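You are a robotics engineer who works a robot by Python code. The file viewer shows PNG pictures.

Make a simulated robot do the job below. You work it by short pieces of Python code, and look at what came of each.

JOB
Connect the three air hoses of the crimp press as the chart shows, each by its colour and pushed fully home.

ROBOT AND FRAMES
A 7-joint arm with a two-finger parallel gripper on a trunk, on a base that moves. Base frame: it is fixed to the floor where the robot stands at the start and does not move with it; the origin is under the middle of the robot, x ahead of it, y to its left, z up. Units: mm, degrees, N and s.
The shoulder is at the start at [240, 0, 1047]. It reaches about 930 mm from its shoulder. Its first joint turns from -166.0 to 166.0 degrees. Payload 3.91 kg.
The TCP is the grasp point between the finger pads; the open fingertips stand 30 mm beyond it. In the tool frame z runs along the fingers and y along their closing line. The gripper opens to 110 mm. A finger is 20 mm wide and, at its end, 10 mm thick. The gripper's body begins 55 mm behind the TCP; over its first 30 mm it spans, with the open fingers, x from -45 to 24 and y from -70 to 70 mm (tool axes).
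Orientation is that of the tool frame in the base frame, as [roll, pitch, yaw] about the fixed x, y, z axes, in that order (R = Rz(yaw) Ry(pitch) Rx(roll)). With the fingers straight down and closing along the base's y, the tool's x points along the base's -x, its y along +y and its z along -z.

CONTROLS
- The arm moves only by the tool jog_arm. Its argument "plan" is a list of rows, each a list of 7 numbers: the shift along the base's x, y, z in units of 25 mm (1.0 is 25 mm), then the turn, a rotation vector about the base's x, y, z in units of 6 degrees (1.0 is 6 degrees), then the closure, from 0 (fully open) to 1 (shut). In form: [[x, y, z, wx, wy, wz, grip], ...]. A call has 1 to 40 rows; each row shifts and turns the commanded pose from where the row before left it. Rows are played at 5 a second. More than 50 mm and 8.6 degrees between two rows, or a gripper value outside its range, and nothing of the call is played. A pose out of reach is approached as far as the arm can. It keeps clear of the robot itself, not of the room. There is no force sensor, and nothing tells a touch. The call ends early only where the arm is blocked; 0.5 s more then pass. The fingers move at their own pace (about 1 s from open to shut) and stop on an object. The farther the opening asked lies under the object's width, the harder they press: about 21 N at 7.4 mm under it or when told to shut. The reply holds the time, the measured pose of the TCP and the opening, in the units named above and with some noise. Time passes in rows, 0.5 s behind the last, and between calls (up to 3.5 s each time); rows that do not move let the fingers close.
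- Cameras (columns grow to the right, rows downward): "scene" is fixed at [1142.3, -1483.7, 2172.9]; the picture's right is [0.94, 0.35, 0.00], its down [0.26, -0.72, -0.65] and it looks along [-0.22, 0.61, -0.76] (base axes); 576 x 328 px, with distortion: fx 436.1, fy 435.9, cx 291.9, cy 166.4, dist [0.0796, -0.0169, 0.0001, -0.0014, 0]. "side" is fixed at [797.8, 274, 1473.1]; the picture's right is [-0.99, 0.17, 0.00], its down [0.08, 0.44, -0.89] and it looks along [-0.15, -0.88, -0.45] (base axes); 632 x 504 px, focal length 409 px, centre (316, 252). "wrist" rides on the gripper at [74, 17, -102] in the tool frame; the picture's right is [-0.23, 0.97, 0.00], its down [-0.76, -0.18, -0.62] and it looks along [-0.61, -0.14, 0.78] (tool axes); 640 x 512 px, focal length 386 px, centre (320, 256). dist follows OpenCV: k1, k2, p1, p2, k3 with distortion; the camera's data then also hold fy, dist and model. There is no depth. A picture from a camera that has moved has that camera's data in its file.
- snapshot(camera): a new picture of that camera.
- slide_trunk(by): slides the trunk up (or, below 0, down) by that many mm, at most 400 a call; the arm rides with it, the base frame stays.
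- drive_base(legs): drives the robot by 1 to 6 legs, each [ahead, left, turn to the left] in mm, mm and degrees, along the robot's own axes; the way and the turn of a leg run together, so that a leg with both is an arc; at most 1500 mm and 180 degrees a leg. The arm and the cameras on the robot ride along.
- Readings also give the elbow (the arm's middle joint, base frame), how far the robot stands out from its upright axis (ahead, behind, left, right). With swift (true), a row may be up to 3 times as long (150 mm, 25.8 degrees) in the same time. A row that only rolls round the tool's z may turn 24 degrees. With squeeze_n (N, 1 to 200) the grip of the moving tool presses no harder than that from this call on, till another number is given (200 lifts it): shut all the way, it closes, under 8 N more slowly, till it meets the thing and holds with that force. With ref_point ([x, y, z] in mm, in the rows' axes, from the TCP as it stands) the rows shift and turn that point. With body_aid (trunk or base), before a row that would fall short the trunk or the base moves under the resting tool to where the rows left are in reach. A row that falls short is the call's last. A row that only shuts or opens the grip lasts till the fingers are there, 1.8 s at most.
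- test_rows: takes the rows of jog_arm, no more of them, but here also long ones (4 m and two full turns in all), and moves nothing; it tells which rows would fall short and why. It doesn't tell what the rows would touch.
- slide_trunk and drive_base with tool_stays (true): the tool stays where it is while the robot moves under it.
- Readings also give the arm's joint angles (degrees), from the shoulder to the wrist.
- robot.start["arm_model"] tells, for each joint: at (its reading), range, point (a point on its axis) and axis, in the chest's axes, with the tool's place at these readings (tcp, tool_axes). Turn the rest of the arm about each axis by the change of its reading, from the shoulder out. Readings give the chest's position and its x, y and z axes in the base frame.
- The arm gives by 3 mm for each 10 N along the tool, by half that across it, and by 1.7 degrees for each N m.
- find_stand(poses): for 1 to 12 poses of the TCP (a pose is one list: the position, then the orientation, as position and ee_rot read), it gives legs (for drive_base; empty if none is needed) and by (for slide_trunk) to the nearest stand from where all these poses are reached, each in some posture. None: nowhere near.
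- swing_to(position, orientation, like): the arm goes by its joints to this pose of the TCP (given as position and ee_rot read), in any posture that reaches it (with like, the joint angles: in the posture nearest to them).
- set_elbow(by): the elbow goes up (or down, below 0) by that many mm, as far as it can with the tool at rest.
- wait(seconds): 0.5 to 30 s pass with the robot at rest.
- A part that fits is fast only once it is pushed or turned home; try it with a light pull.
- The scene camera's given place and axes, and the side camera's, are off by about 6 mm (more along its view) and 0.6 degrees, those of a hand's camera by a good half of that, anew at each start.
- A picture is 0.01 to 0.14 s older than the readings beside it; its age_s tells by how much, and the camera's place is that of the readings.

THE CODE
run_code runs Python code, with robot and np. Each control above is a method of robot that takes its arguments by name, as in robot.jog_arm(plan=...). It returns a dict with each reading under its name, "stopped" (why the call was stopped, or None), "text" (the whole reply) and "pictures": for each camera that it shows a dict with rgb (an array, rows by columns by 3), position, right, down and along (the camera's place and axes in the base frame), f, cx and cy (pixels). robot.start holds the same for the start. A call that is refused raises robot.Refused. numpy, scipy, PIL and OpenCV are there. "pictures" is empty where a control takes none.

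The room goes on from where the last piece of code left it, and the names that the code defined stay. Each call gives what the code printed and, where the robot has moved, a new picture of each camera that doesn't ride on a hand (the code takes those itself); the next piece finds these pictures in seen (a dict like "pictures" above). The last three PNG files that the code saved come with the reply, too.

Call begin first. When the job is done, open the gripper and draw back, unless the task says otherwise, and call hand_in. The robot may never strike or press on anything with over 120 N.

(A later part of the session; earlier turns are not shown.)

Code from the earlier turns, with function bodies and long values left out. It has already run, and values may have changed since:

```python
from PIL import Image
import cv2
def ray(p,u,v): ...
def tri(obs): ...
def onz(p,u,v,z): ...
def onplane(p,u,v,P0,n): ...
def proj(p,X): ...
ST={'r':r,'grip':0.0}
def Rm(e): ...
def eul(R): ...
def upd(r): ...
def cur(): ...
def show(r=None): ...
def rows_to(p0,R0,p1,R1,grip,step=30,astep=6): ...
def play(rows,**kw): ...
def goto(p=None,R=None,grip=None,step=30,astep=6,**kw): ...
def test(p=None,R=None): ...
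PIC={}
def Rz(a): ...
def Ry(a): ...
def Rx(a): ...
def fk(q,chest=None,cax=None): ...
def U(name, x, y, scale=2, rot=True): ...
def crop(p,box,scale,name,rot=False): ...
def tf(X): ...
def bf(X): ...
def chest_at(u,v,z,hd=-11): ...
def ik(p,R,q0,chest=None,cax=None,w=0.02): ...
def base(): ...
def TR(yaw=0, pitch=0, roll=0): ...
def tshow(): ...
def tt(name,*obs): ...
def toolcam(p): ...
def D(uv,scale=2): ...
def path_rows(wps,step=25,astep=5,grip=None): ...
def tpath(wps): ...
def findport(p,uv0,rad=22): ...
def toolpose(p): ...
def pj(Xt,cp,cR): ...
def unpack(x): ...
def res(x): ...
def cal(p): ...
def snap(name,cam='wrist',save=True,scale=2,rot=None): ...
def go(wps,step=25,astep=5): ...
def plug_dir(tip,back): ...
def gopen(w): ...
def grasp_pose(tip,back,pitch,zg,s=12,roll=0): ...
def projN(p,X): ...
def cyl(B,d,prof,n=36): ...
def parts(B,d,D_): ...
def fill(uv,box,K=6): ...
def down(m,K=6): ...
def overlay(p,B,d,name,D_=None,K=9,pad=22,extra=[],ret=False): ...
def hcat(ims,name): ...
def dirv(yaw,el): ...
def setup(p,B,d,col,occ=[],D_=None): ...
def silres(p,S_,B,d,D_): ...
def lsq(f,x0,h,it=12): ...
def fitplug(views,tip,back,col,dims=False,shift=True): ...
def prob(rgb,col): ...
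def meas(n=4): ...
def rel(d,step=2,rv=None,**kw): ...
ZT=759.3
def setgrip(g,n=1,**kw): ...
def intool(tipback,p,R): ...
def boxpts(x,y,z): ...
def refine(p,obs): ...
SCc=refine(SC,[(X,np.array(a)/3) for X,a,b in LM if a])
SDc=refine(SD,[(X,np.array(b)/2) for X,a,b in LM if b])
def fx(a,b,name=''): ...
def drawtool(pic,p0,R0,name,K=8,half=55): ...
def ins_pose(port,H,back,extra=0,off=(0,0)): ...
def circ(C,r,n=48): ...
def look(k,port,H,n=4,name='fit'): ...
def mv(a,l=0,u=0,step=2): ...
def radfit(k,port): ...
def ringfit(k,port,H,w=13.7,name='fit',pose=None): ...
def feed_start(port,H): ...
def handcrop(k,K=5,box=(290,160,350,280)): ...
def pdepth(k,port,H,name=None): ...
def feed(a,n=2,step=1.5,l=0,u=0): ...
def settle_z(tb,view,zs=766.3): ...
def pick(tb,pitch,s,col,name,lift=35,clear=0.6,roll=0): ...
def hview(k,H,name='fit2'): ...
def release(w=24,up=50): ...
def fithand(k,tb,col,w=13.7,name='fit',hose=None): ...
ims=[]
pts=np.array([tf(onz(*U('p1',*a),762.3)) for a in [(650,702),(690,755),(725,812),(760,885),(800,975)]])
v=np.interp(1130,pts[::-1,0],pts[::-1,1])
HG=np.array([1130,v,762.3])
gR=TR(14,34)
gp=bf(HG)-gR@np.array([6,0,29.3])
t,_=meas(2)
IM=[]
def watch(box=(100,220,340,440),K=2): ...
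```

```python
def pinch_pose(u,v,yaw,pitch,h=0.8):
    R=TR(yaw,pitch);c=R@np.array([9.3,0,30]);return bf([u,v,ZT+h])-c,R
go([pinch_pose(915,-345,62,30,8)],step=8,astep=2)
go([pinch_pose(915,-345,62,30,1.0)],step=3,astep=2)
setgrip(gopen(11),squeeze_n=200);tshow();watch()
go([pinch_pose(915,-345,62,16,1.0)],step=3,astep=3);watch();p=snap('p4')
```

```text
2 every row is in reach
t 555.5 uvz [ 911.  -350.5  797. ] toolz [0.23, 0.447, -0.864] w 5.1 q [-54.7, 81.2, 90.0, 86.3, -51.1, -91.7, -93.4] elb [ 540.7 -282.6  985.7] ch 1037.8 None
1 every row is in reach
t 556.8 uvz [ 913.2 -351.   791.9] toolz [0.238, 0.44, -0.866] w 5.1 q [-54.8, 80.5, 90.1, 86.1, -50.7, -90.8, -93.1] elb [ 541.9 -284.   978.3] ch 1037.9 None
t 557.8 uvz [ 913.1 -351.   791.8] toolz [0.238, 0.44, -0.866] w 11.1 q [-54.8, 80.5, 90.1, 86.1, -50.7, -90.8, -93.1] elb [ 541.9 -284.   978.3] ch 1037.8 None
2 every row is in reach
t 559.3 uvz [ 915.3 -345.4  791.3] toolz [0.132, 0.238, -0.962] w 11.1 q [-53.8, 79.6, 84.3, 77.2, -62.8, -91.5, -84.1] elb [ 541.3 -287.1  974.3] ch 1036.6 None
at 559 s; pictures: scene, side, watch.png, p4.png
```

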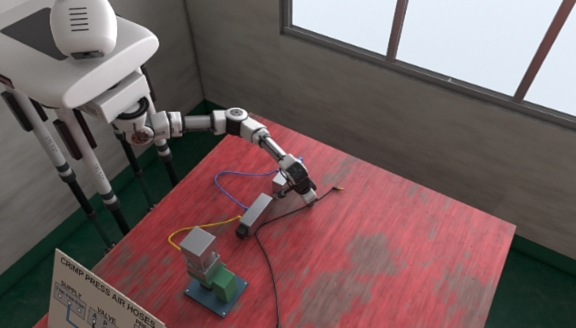

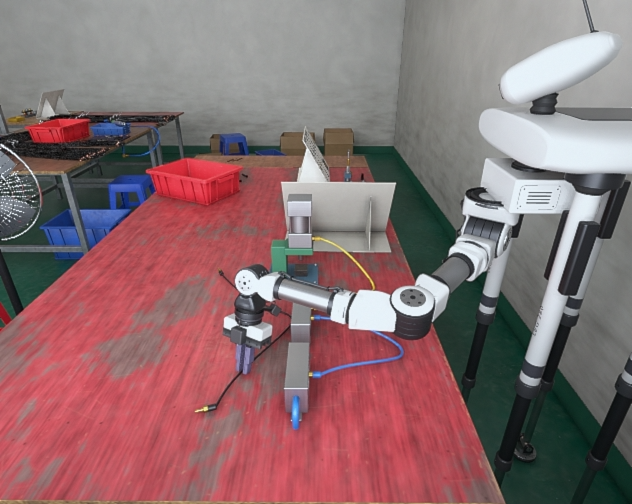

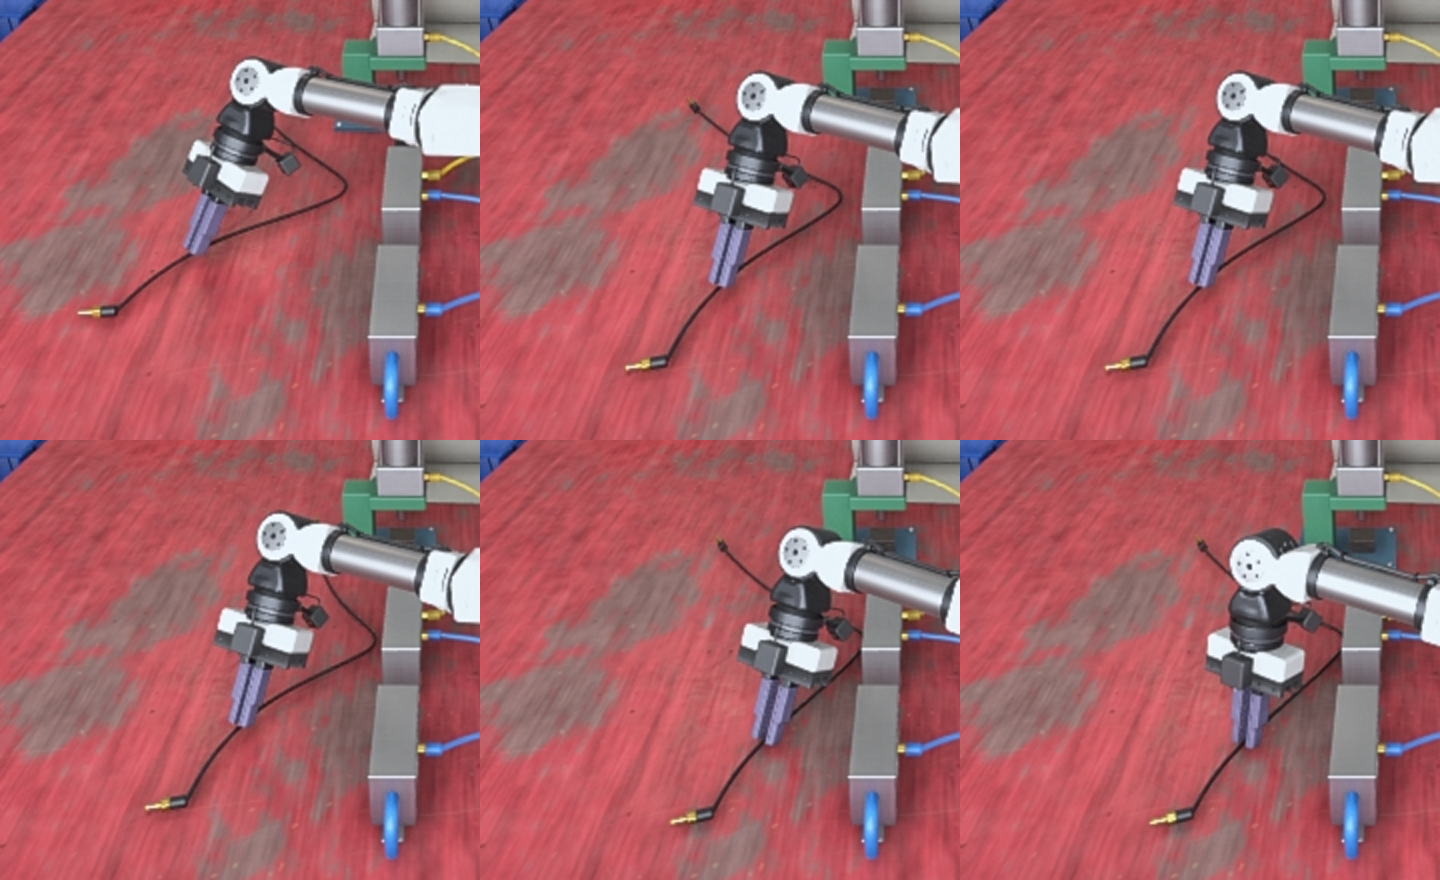

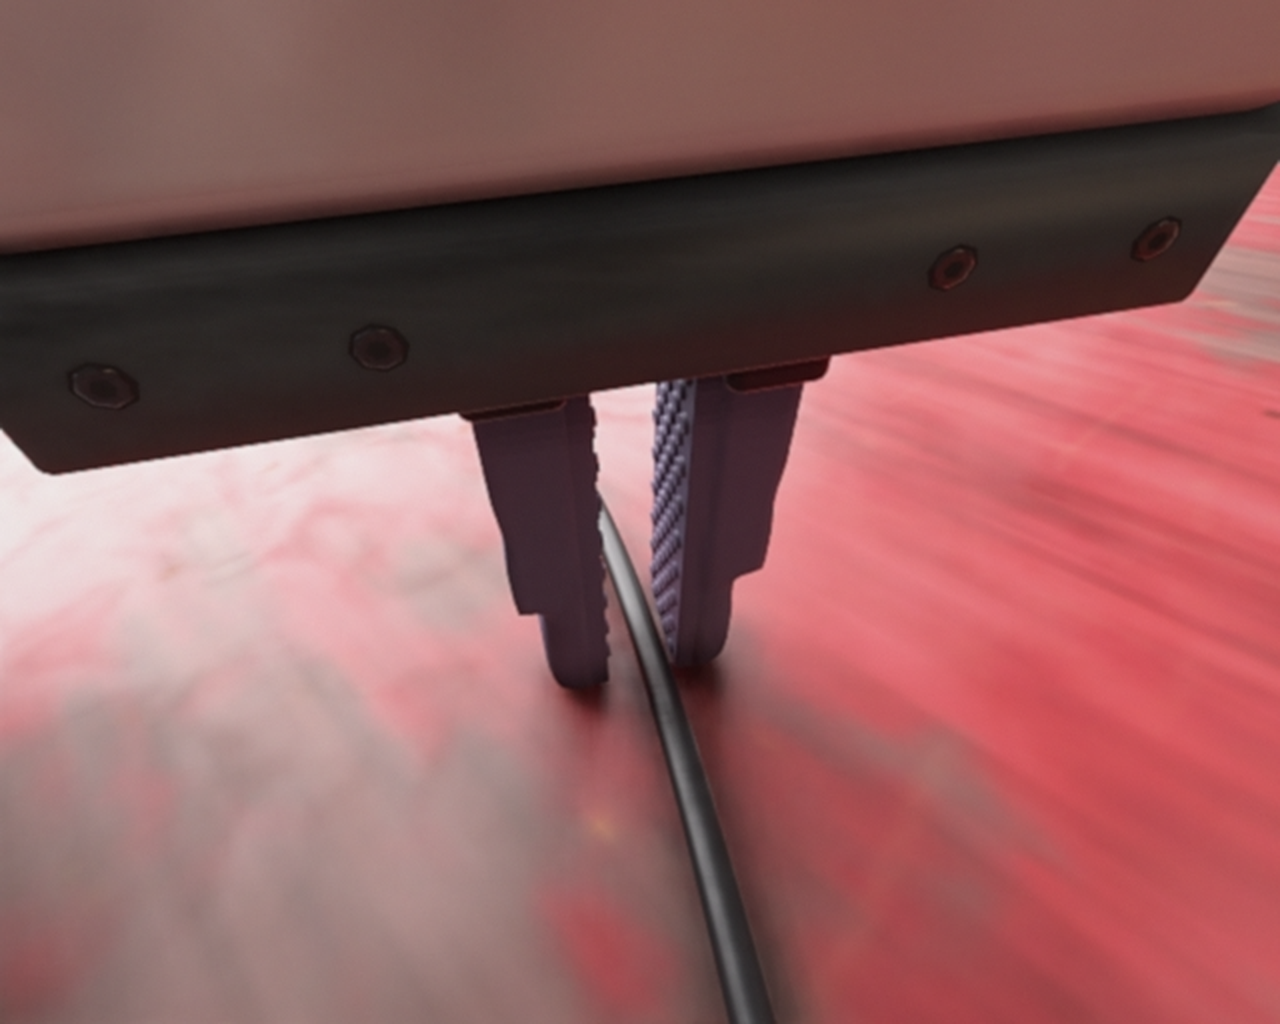

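```python
sd=seen['side']
for a in [(195,411),(216,407),(222,395),(230,384),(238,375)]: print(a,tf(onz(SDc,*a,764)))
go([pinch_pose(935,-305,68,16,1.0),pinch_pose(945,-272,70,16,1.0)],step=5,astep=3);watch()
setgrip(gopen(30));watch();meas(2);p=snap('p5')
```

```text
(195, 411) [1003.3 -213.   764. ]
(216, 407) [ 960.3 -224.5  764. ]
(222, 395) [ 954.7 -259.2  764. ]
(230, 384) [ 943.4 -293.3  764. ]
(238, 375) [ 930.1 -322.9  764. ]
3 every row is in reach
t 563.3 uvz [ 945.  -271.   792.1] toolz [0.085, 0.259, -0.962] w 11.1 q [-49.0, 81.2, 82.6, 57.8, -63.0, -88.5, -78.0] elb [ 564.3 -307.5  987.7] ch 1036.1 None
at 565 s; pictures: scene, side, watch.png, p5.png
```

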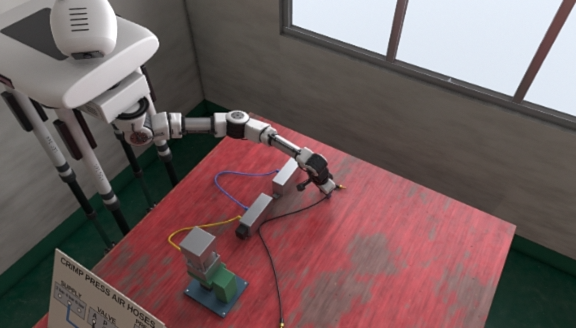

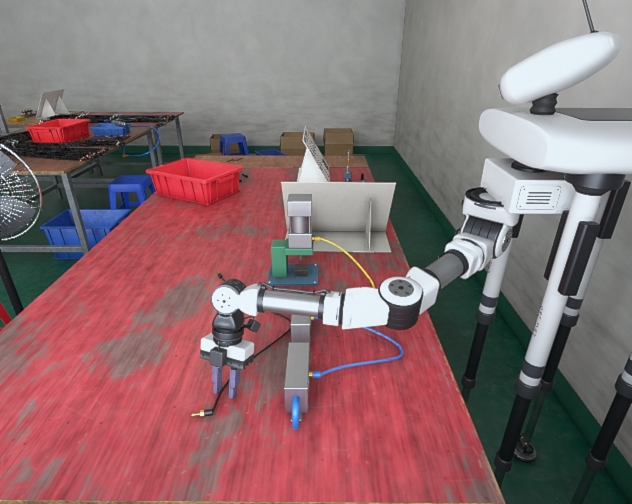

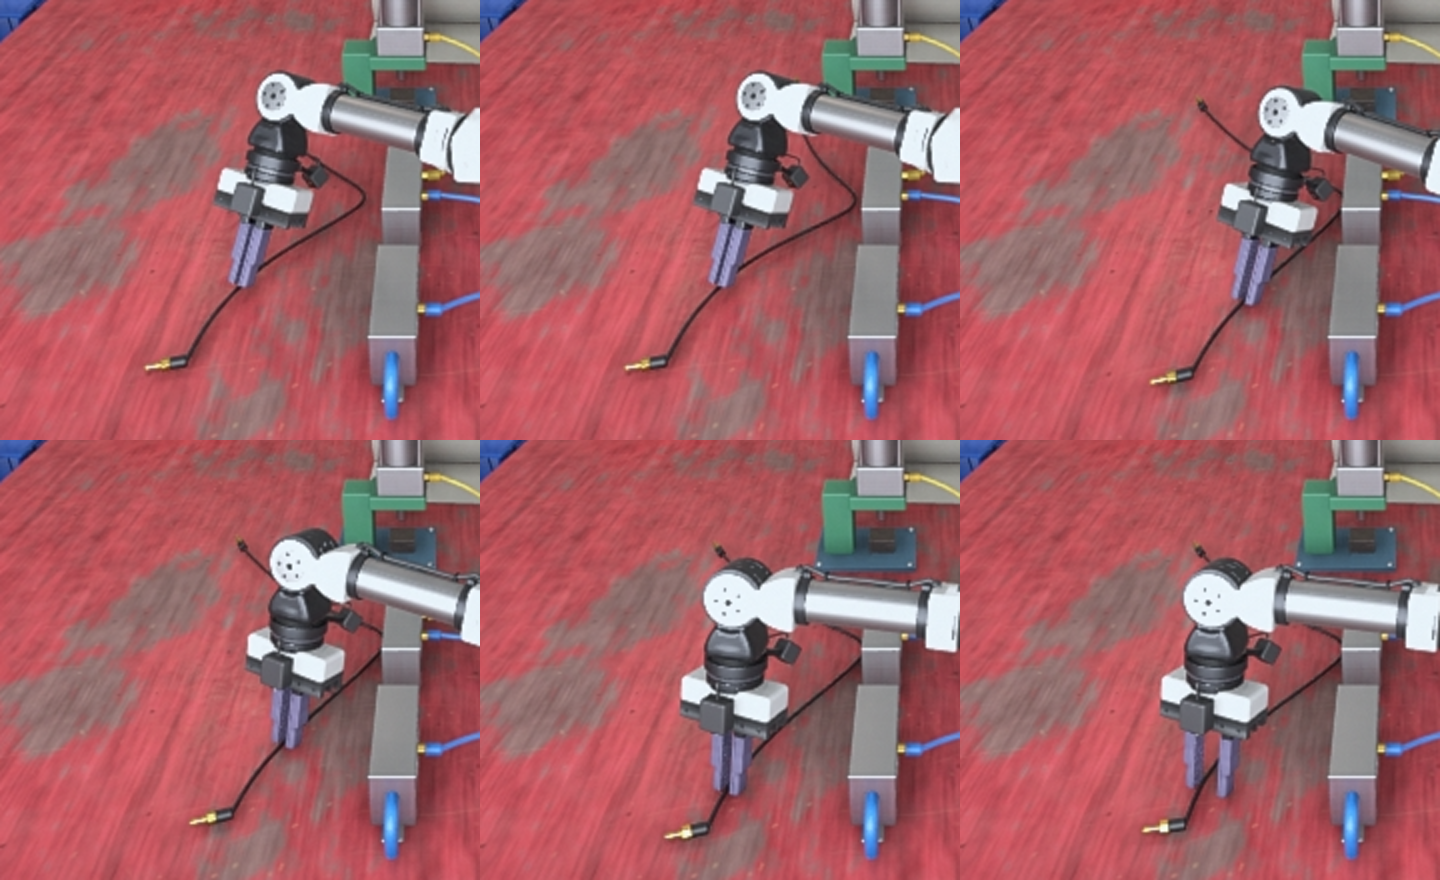

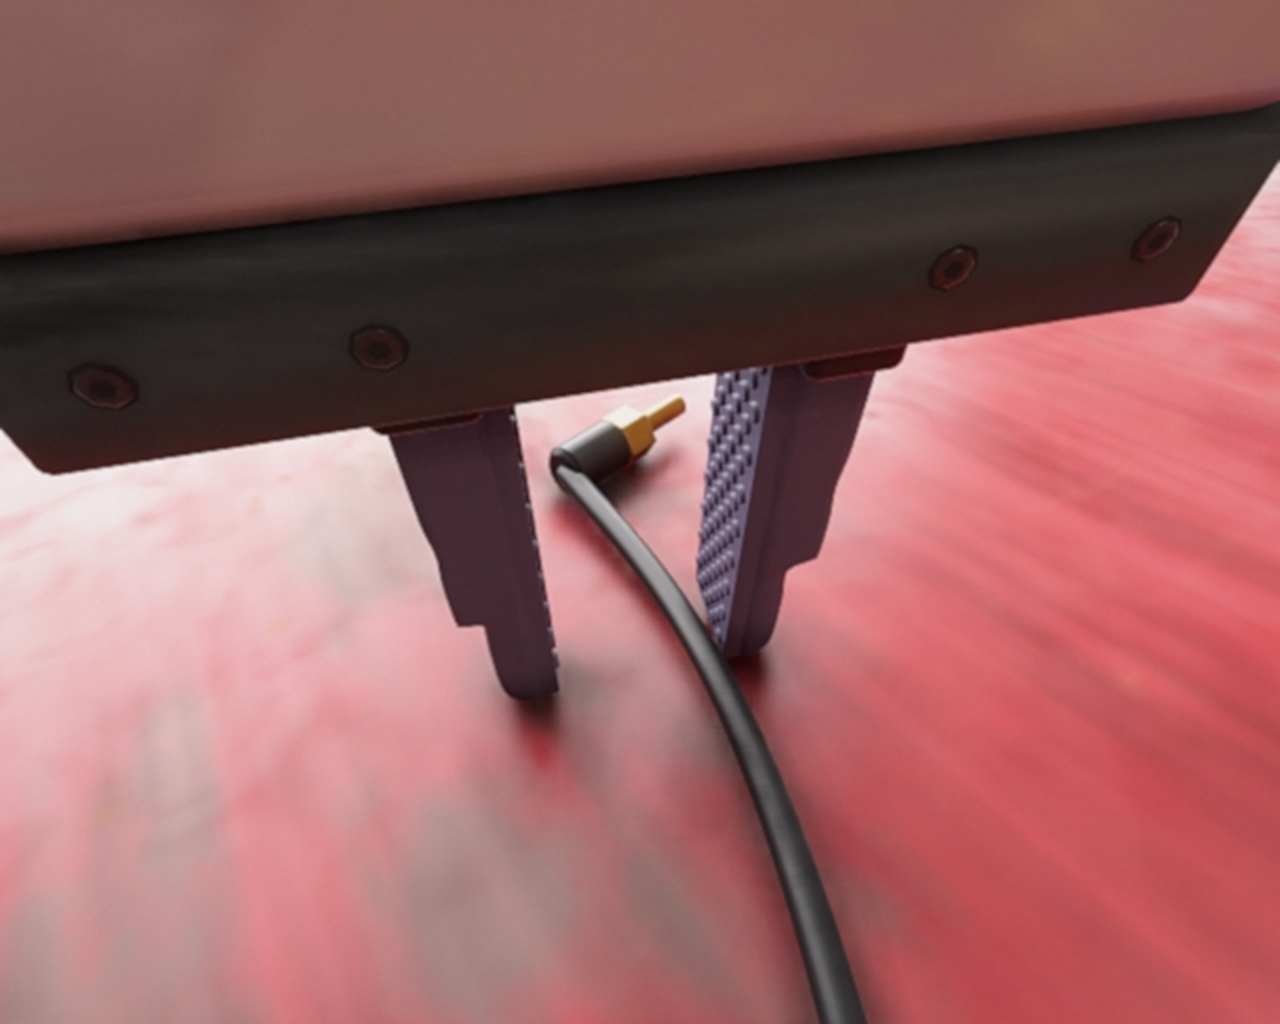

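```python
def plugxy(k,tip,back):
    a=tf(onz(*U(k,*tip),766.5));b=tf(onz(*U(k,*back),766.3));print(a,b,plug_dir(a,b)[1],np.linalg.norm(a-b));return a,b
plugxy('p5',(683,404),(563,470))
setgrip(gopen(60));upd(robot.wait(seconds=2));snap('p6',save=False);upd(robot.wait(seconds=3));p=snap('p7')
hcat([np.rot90(PIC[k]['rgb'],2)[180:400,230:430].repeat(2,0).repeat(2,1) for k in('p5','p6','p7')],'z1')
```

```text
[1005.7 -198.9  766.5] [ 962.5 -207.9  766.3] 11.76617968979319 44.21218825894142
at 571 s; pictures: scene, side, p7.png, z1.png
```

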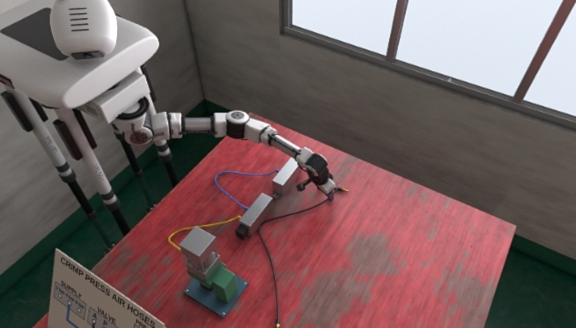

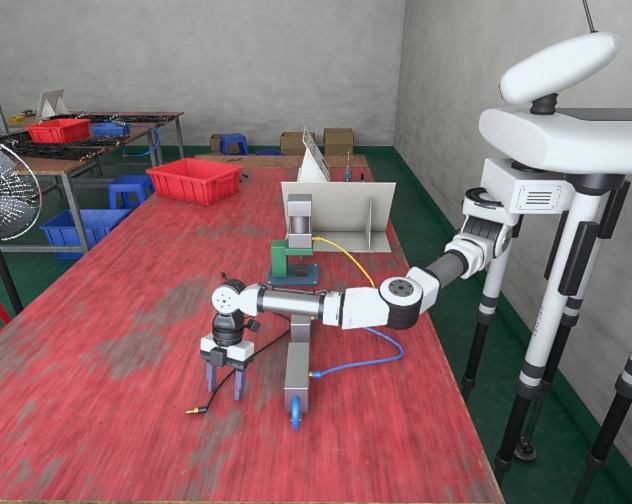

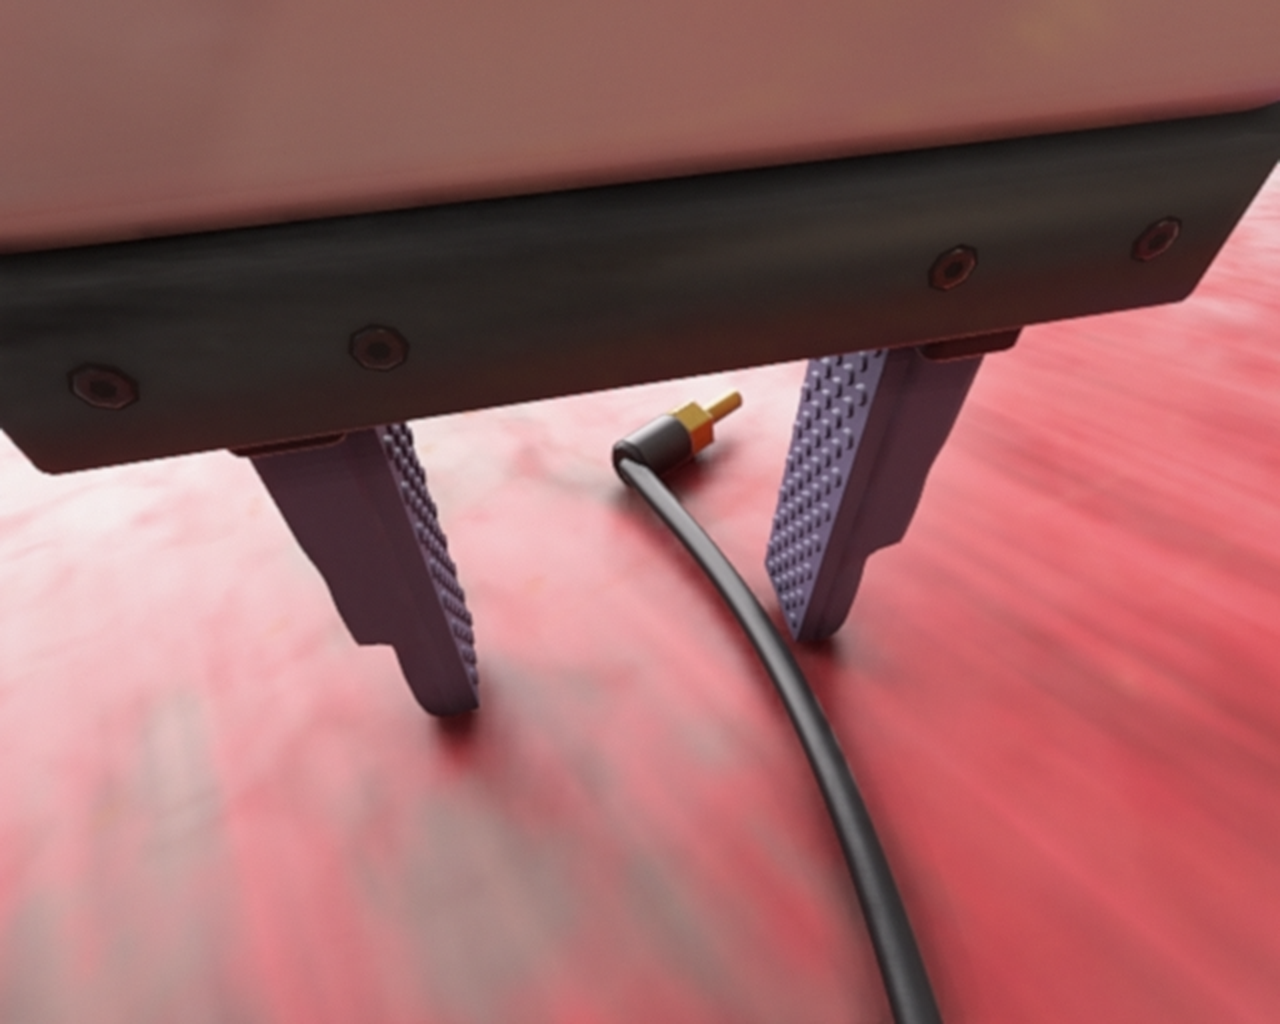

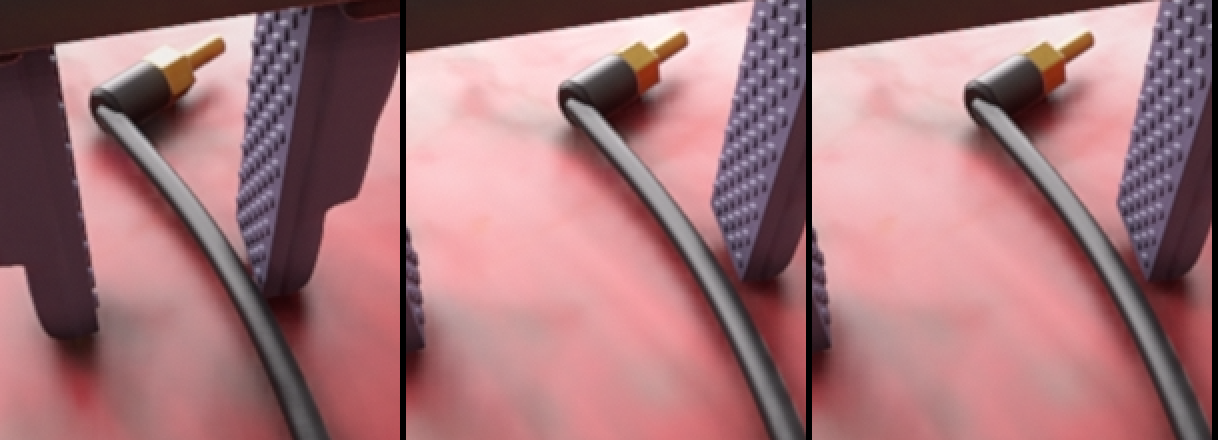

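```python
a,b=plugxy('p7',(740,396),(627,463));yawp=plug_dir(a,b)[1];dP=dirv(yawp,0);lP=dirv(yawp+90,0)
for q in [(660,497),(700,543),(745,602),(785,668)]:
    x=tf(onz(*U('p7',*q),763.5))-b;print('hose s,l',round(x@dP,1),round(x@lP,1))
t,R=cur();x=tf(t+R@np.array([9.3,-30,30]))-b;print('C',x@dP,x@lP,x[2])
def fence_rows(stages,pitch0=16):
    # stages: (s,l,yaw,pitch,w) of right finger's rear inner corner
    t,R=cur();w0=ST['r']['width'];rows=[]
    for s_,l_,yaw,pitch,w in stages:
        R1=TR(yaw,pitch);C=b+dP*s_+lP*l_;C[2]=ZT+0.7;t1=bf(C)-R1@np.array([9.3,-w/2,30])
        rr=rows_to(t,R,t1,R1,0,4,3)
        for i,row in enumerate(rr): row[6]=gopen(w0+(w-w0)*(i+1)/len(rr))
        rows+=rr;t,R,w0=t1,R1,w
    ST['grip']=gopen(w0);return rows
```

```text
[1021.2 -205.2  766.5] [ 977.1 -215.1  766.3] 12.66180065651596 45.20903119872234
hose s,l -2.7 -14.0
hose s,l -9.9 -33.3
hose s,l -18.5 -52.8
hose s,l -27.5 -69.3
C -18.929642047707176 -64.14496726225231 -5.749551838303205
at 571 s; pictures: none, as the robot has not moved
```

```python
rows=fence_rows([(-6,-36,62,16,44),(-1.5,-25,48,17,40),(1,-17,30,18,38),(2.5,-13,yawp,19,32)])
print(len(rows),robot.test_rows(plan=[[float(x) for x in r_] for r_ in rows[:40]])['text'])
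play(rows);tshow();meas(2);p=snap('p8')
```

```text
27 every row is in reach
t 577.4 uvz [ 978.1 -212.1  791.6] toolz [0.321, 0.071, -0.944] w 32.5 q [-50.7, 81.2, 79.4, 45.5, -74.0, -72.2, -6.9] elb [ 559.9 -298.8  983.5] ch 1034.6 None
at 578 s; pictures: scene, side, p8.png
```

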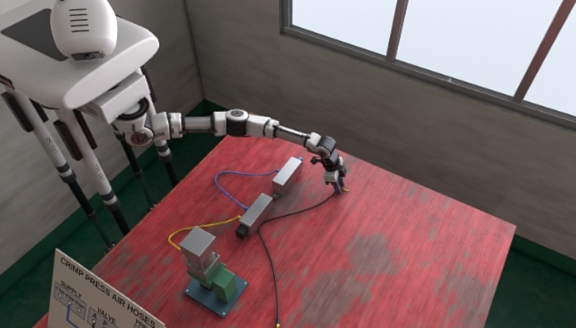

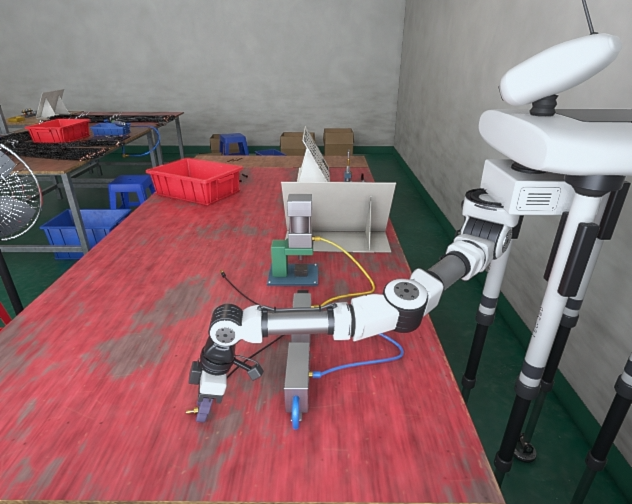

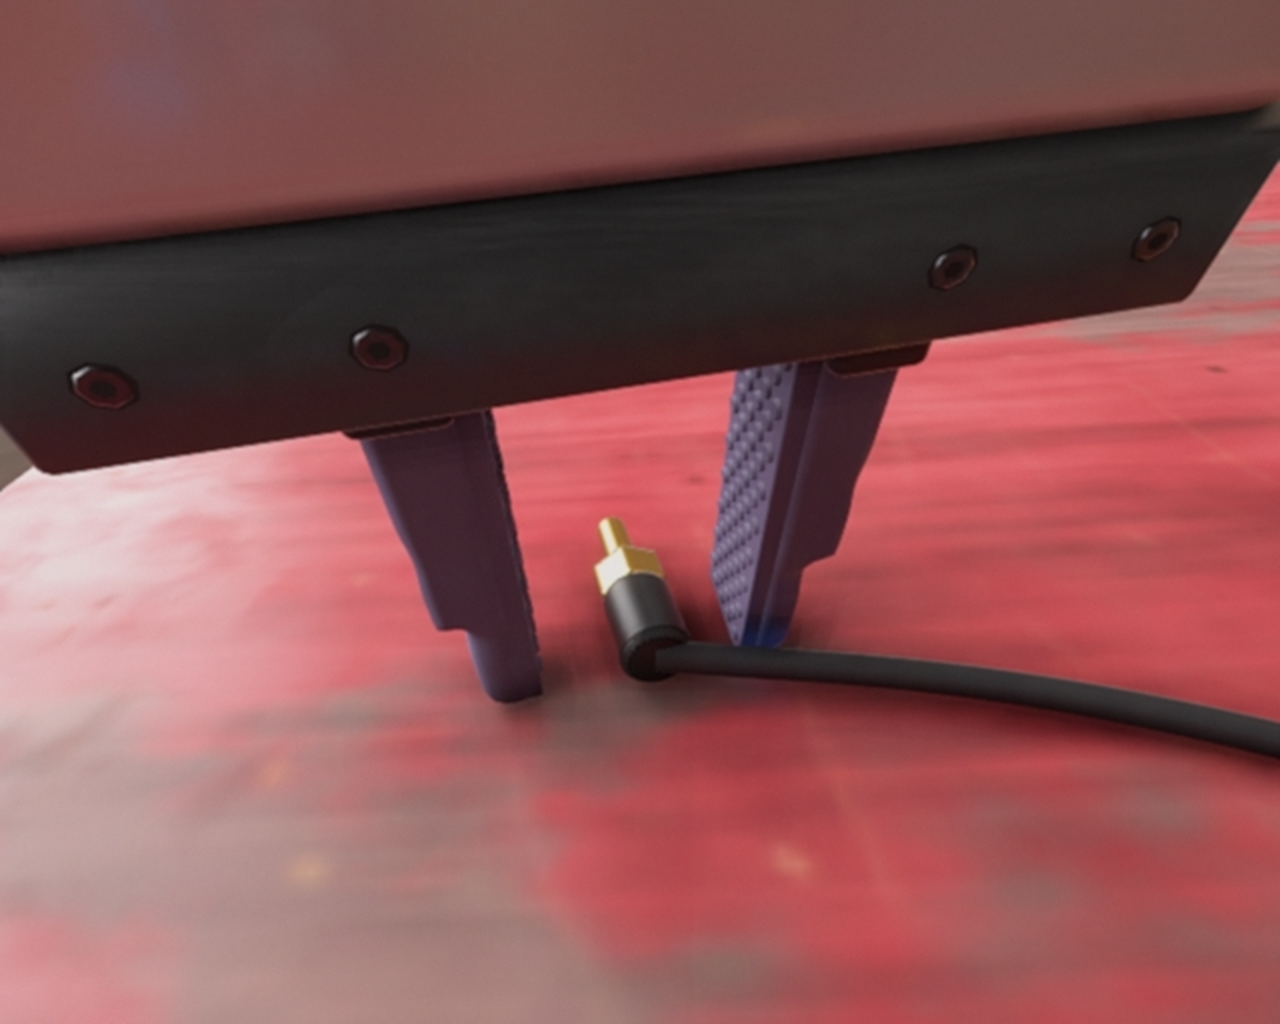

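```python
t,R=cur();zt=lambda X: X
a=tf(onz(*U('p8',609,523),767.5));b=tf(onz(*U('p8',652,653),766.3));print(a,b,plug_dir(a,b)[1],np.linalg.norm(a-b))
b=a-44.2*(a-b)/np.linalg.norm(a-b)*1.0 if False else b
tbt=intool((a,b),t,R);print(tbt)
rel(tf(R[:,1]*tbt[1][1]*0.8)+[0,0,-0.4],step=2)
setgrip(gopen(18));setgrip(1.0);pg,Rg=meas(2);tshow();tbt=intool((a,b),pg,Rg)
rel([0,0,35],step=5);meas(2);snap('p9')
H=fithand('p9',tbt,'black',hose=(0.3,-0.95,0))
```

```text
[1019.7 -204.4  767.5] [ 977.4 -214.1  766.3] 12.970540548653705 43.43690091738706
[array([-32. ,  -2.4,  36.8]), array([ 9.4, -2.5, 23.6])]
t 580.9 uvz [ 978.9 -215.7  791.6] toolz [0.324, 0.075, -0.943] w 14.0 q [-50.8, 81.0, 79.4, 46.2, -73.7, -72.1, -7.6] elb [ 557.6 -299.3  985.1] ch 1034.6 None
hand [5.64, -2.77, 20.78, 178.91, 27.48] tip [-33.57, -2.03, 41.18] 644.8
at 583 s; pictures: scene, side, p9.png, fit.png
```

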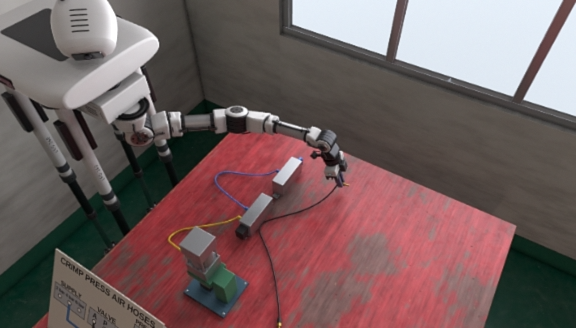

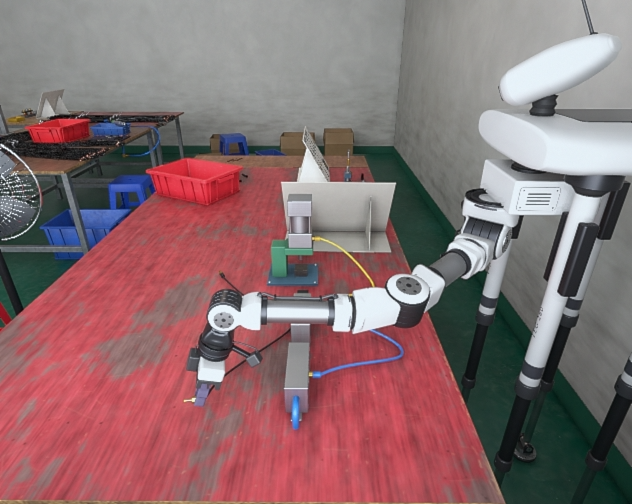

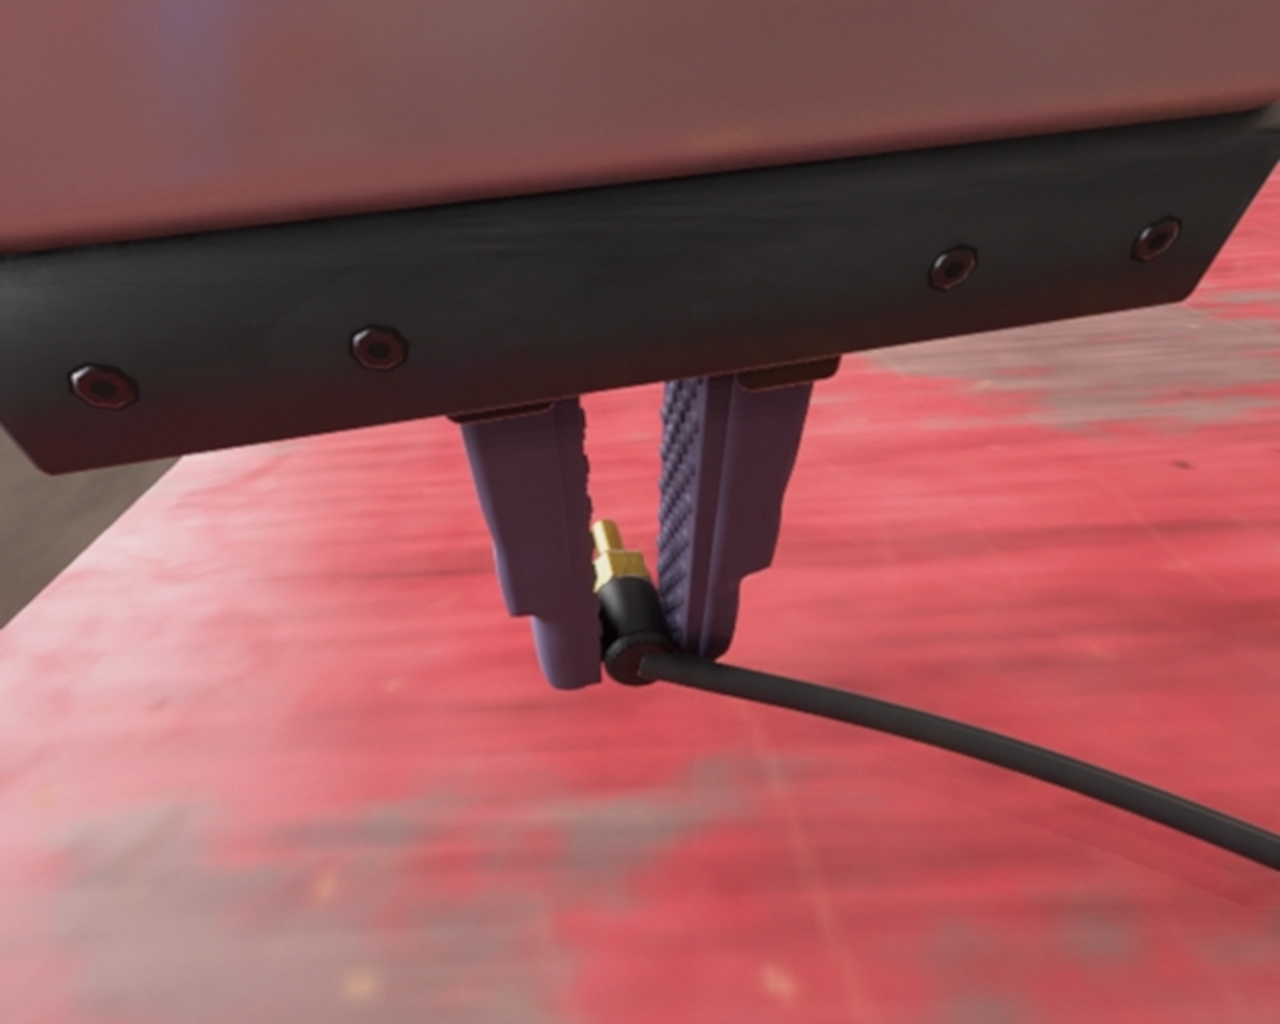

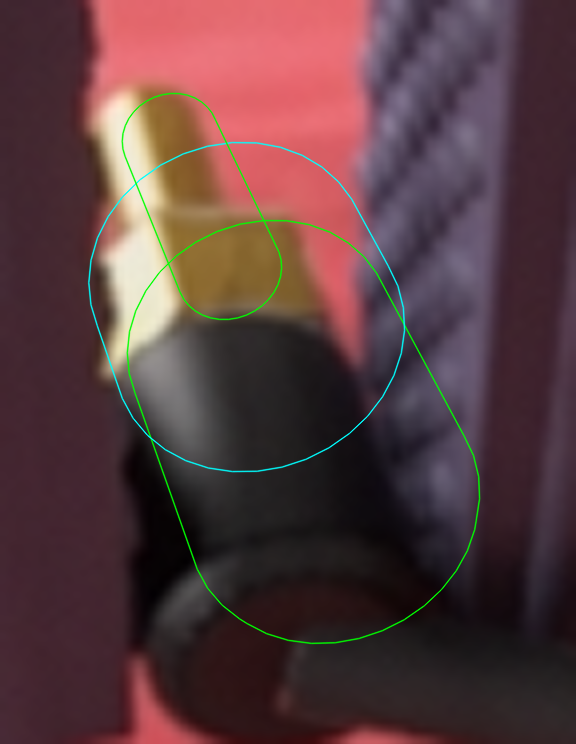

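```python
H=[np.array([-31.8,0.2,36.9]),np.array([10.3,0.35,23.3])];print(np.linalg.norm(H[0]-H[1]),plug_dir(*H))
hview('p9',H)
go([(bf([930,-300,900]),TR(10,22))],step=12)
r=upd(robot.slide_trunk(by=120));tshow()
go([(bf([900,-400,1200]),TR(0,28)),(bf([880,-430,1420]),TR(0,40))],step=12);upd(robot.wait(seconds=1))
```

```text
44.24242873080094 (array([-1. , -0. ,  0.3]), np.float64(-179.7958591315927), np.float64(17.902445234523686))
3 every row is in reach
t 586.0 uvz [ 929.8 -300.   899.2] toolz [0.367, 0.06, -0.928] w 14.0 q [-61.6, 86.9, 76.7, 77.9, -75.1, -82.5, -24.8] elb [ 505.3 -253.5 1016.6] ch 1026.7 None
t 588.0 uvz [ 931.9 -302.4 1018.8] toolz [0.367, 0.059, -0.928] w 14.0 q [-61.6, 86.2, 76.3, 78.1, -74.3, -82.7, -24.7] elb [ 504.1 -254.9 1136.3] ch 1151.1 None
10 every row is in reach
t 596.3 uvz [ 879.6 -427.1 1422.6] toolz [0.645, 0.0, -0.764] w 14.0 q [-54.3, 116.6, 51.8, 70.4, -88.1, -96.3, -24.3] elb [ 509.4 -316.3 1328.2] ch 1147.5 None
at 598 s; pictures: scene, side, fit2.png
```

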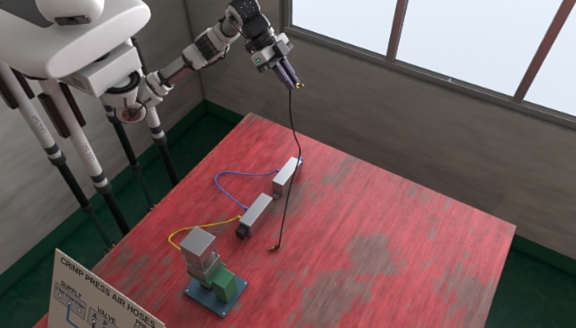

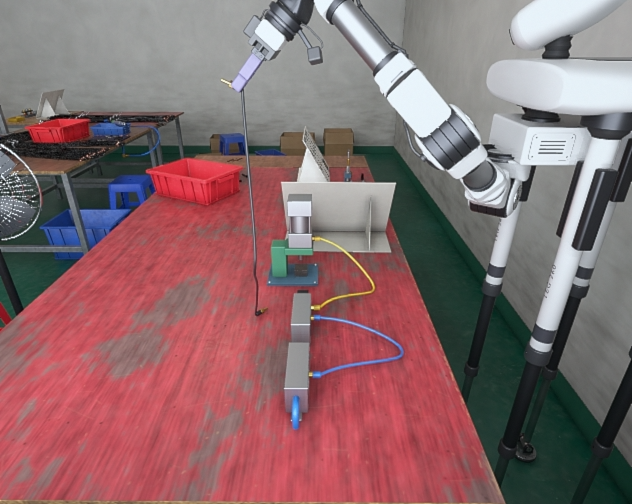

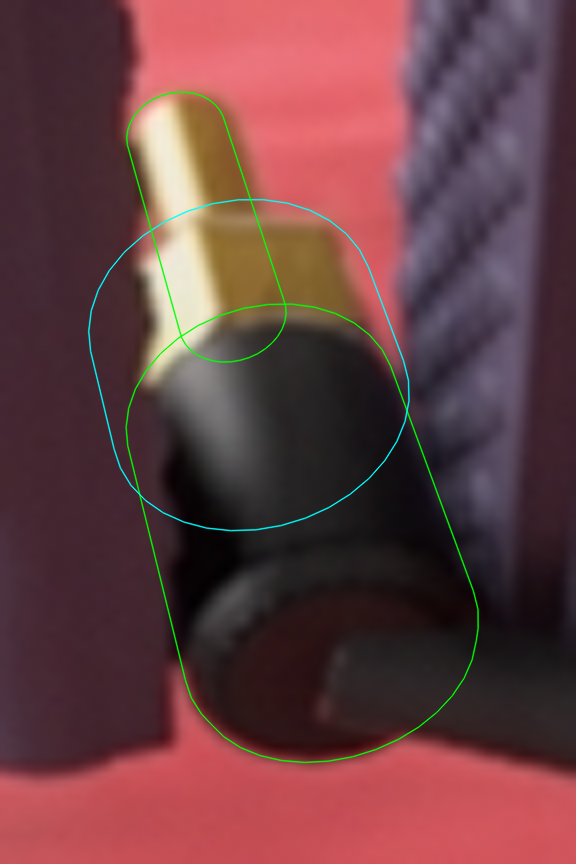

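```python
fx((277,248),(258,313),'k2')
print(tpath([(bf([890,-470,1500]),TR(0,55)),(bf([890,-500,1570]),TR(0,68))]))
print(tpath([(bf([890,-470,1500]),TR(0,55)),(bf([890,-500,1570]),TR(0,68)),(bf([690,-500,1570]),TR(0,68)),(bf([670,-500,1440]),TR(0,55))]))
print(tpath([(bf([890,-470,1500]),TR(0,55)),(bf([890,-500,1570]),TR(0,68)),(bf([690,-400,1570]),TR(25,68)),(bf([670,-400,1440]),TR(20,55))]))
```

```text
k2 [ 917.2 -576.2  766.7] [0. 0.]
4 every row is in reach
True
12 every row is in reach
True
12 every row is in reach
True
at 600 s; pictures: scene, side
```

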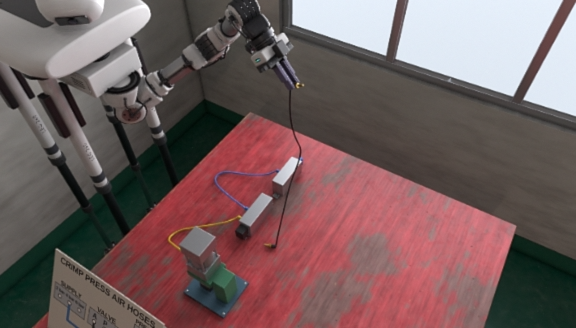

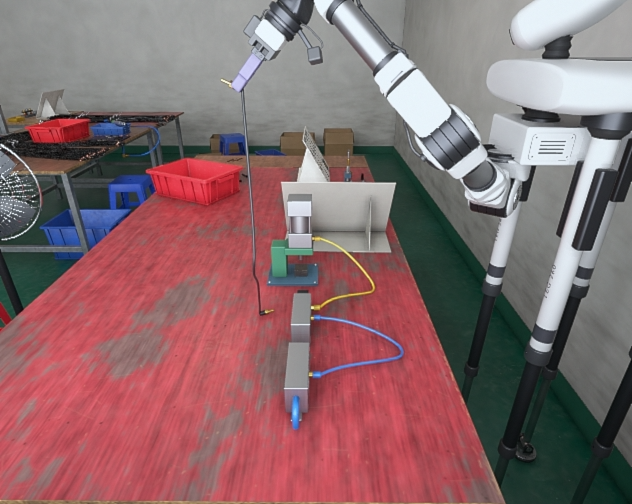

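```python
go([(bf([890,-470,1500]),TR(0,55)),(bf([890,-500,1590]),TR(0,68))],step=10);upd(robot.wait(seconds=2))
```

```text
5 every row is in reach
t 604.5 uvz [ 888.9 -501.3 1589.2] toolz [0.928, 0.002, -0.371] w 14.0 q [-36.0, 119.1, 33.8, 62.9, -56.8, -91.4, -22.0] elb [ 560.9 -390.4 1348. ] ch 1149.6 None
at 607 s; pictures: scene, side
```

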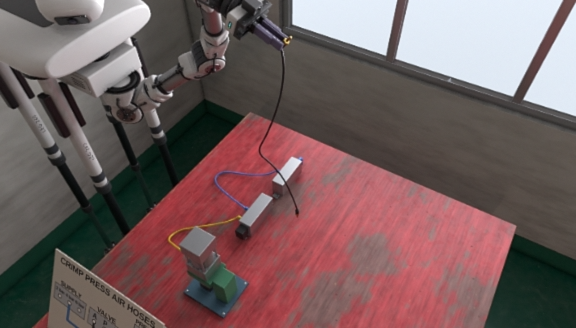

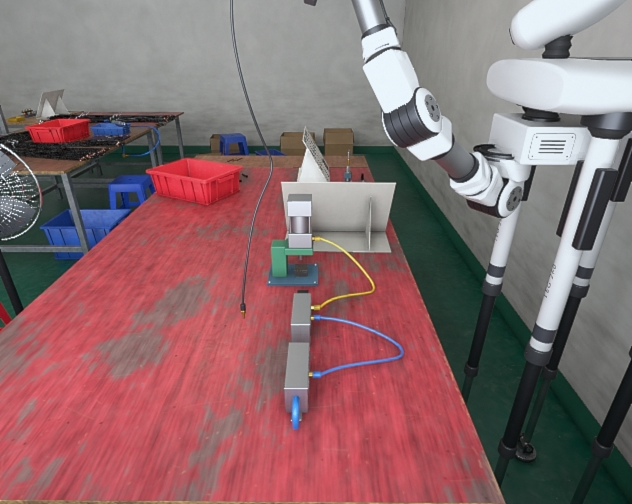

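```python
a=fx((297,217),(243,318),'k2 tip');fx((260,149),(272,168),'apex')
if a[2]>850:
    go([(bf([660,-440,1590]),TR(20,68))],step=7,astep=2);upd(robot.wait(seconds=2))
```

```text
k2 tip [ 933.5 -460.8  832.6] [2.8 2.8]
apex [ 846.9 -535.5 1213.5] [2.6 2.6]
at 607 s; pictures: none, as the robot has not moved
```

```python
ok=go([(bf([880,-490,1628]),TR(5,72)),(bf([650,-440,1628]),TR(25,72))],step=7,astep=2);upd(robot.wait(seconds=2))
```

```text
7 every row is in reach
t 617.6 uvz [ 649.  -440.6 1628.6] toolz [0.863, 0.399, -0.311] w 14.0 q [28.3, 123.8, -15.7, 87.2, 70.1, -109.5, 36.3] elb [ 555.5 -674.5 1375.1] ch 1147.4 None
at 620 s; pictures: scene, side
```

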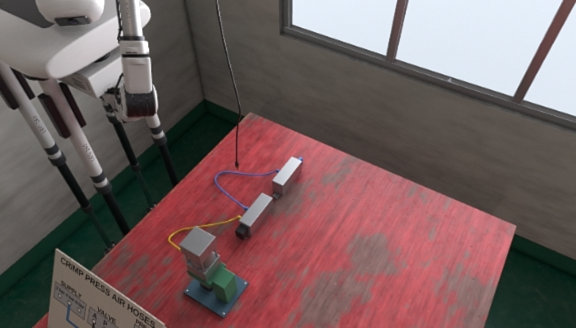

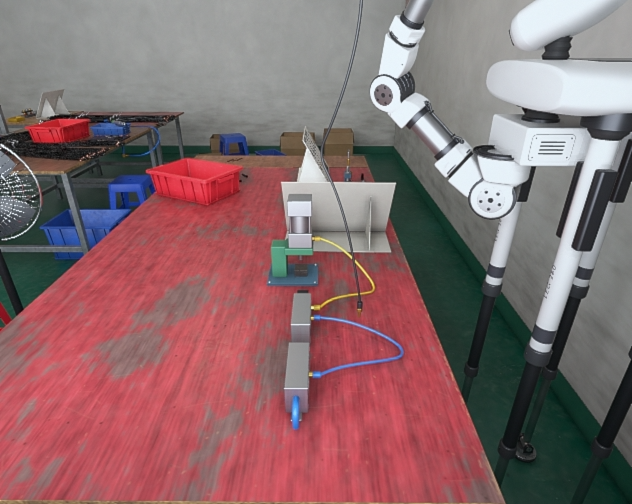

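```python
fx((237,167),(360,311),'k2 tip')
ok=go([(bf([690,-470,1620]),TR(0,70))],step=7,astep=2)
ok=go([(bf([690,-500,1600]),TR(-15,68))],step=7,astep=2);upd(robot.wait(seconds=1))
```

```text
k2 tip [ 633.4 -419.1  885.8] [1.4 1.4]
4 would fall short: row 2, 3, 4 (row 2: joint 2, 6 at its end (1 is at the shoulder); short by 5.0 mm and 3.0 degrees; another posture of the arm reaches the last pose; with body_aid the robot looks for a place from which the rows are in reach)
5 would fall short: row 2, 3, 4, 5 (row 2: joint 2, 6 at its end (1 is at the shoulder); short by 12.0 mm and 7.0 degrees; another posture of the arm reaches the last pose; with body_aid the robot looks for a place from which the rows are in reach)
at 621 s; pictures: scene, side
```

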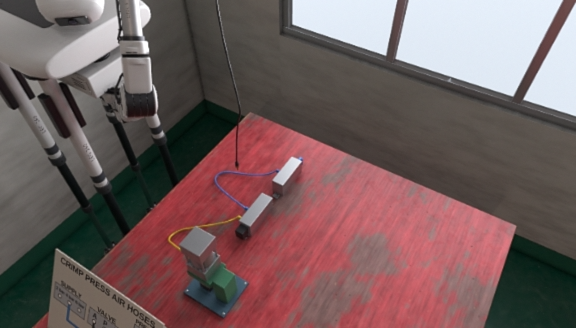

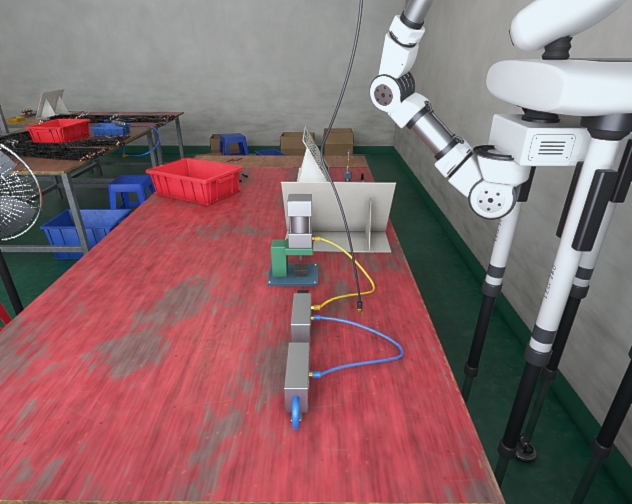

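```python
ims=[]
for i in range(6):
    sd=snap('s1','side',save=False);sc=snap('s2','scene',save=False);ims.append(np.vstack([sd['rgb'][0:330,290:420],sc['rgb'][0:200,170:300]]));upd(robot.wait(seconds=1.0))
Image.fromarray(np.hstack(ims)).resize((780*2,1060),Image.BICUBIC).save('z1.png')
tpath([(bf([670,-440,1500]),TR(15,55)),(bf([640,-520,1350]),TR(5,40)),(bf([640,-700,1150]),TR(0,25)),(bf([670,-810,1035]),TR(0,18))])
```

```text
17 every row is in reach
at 627 s; pictures: scene, side, z1.png
```

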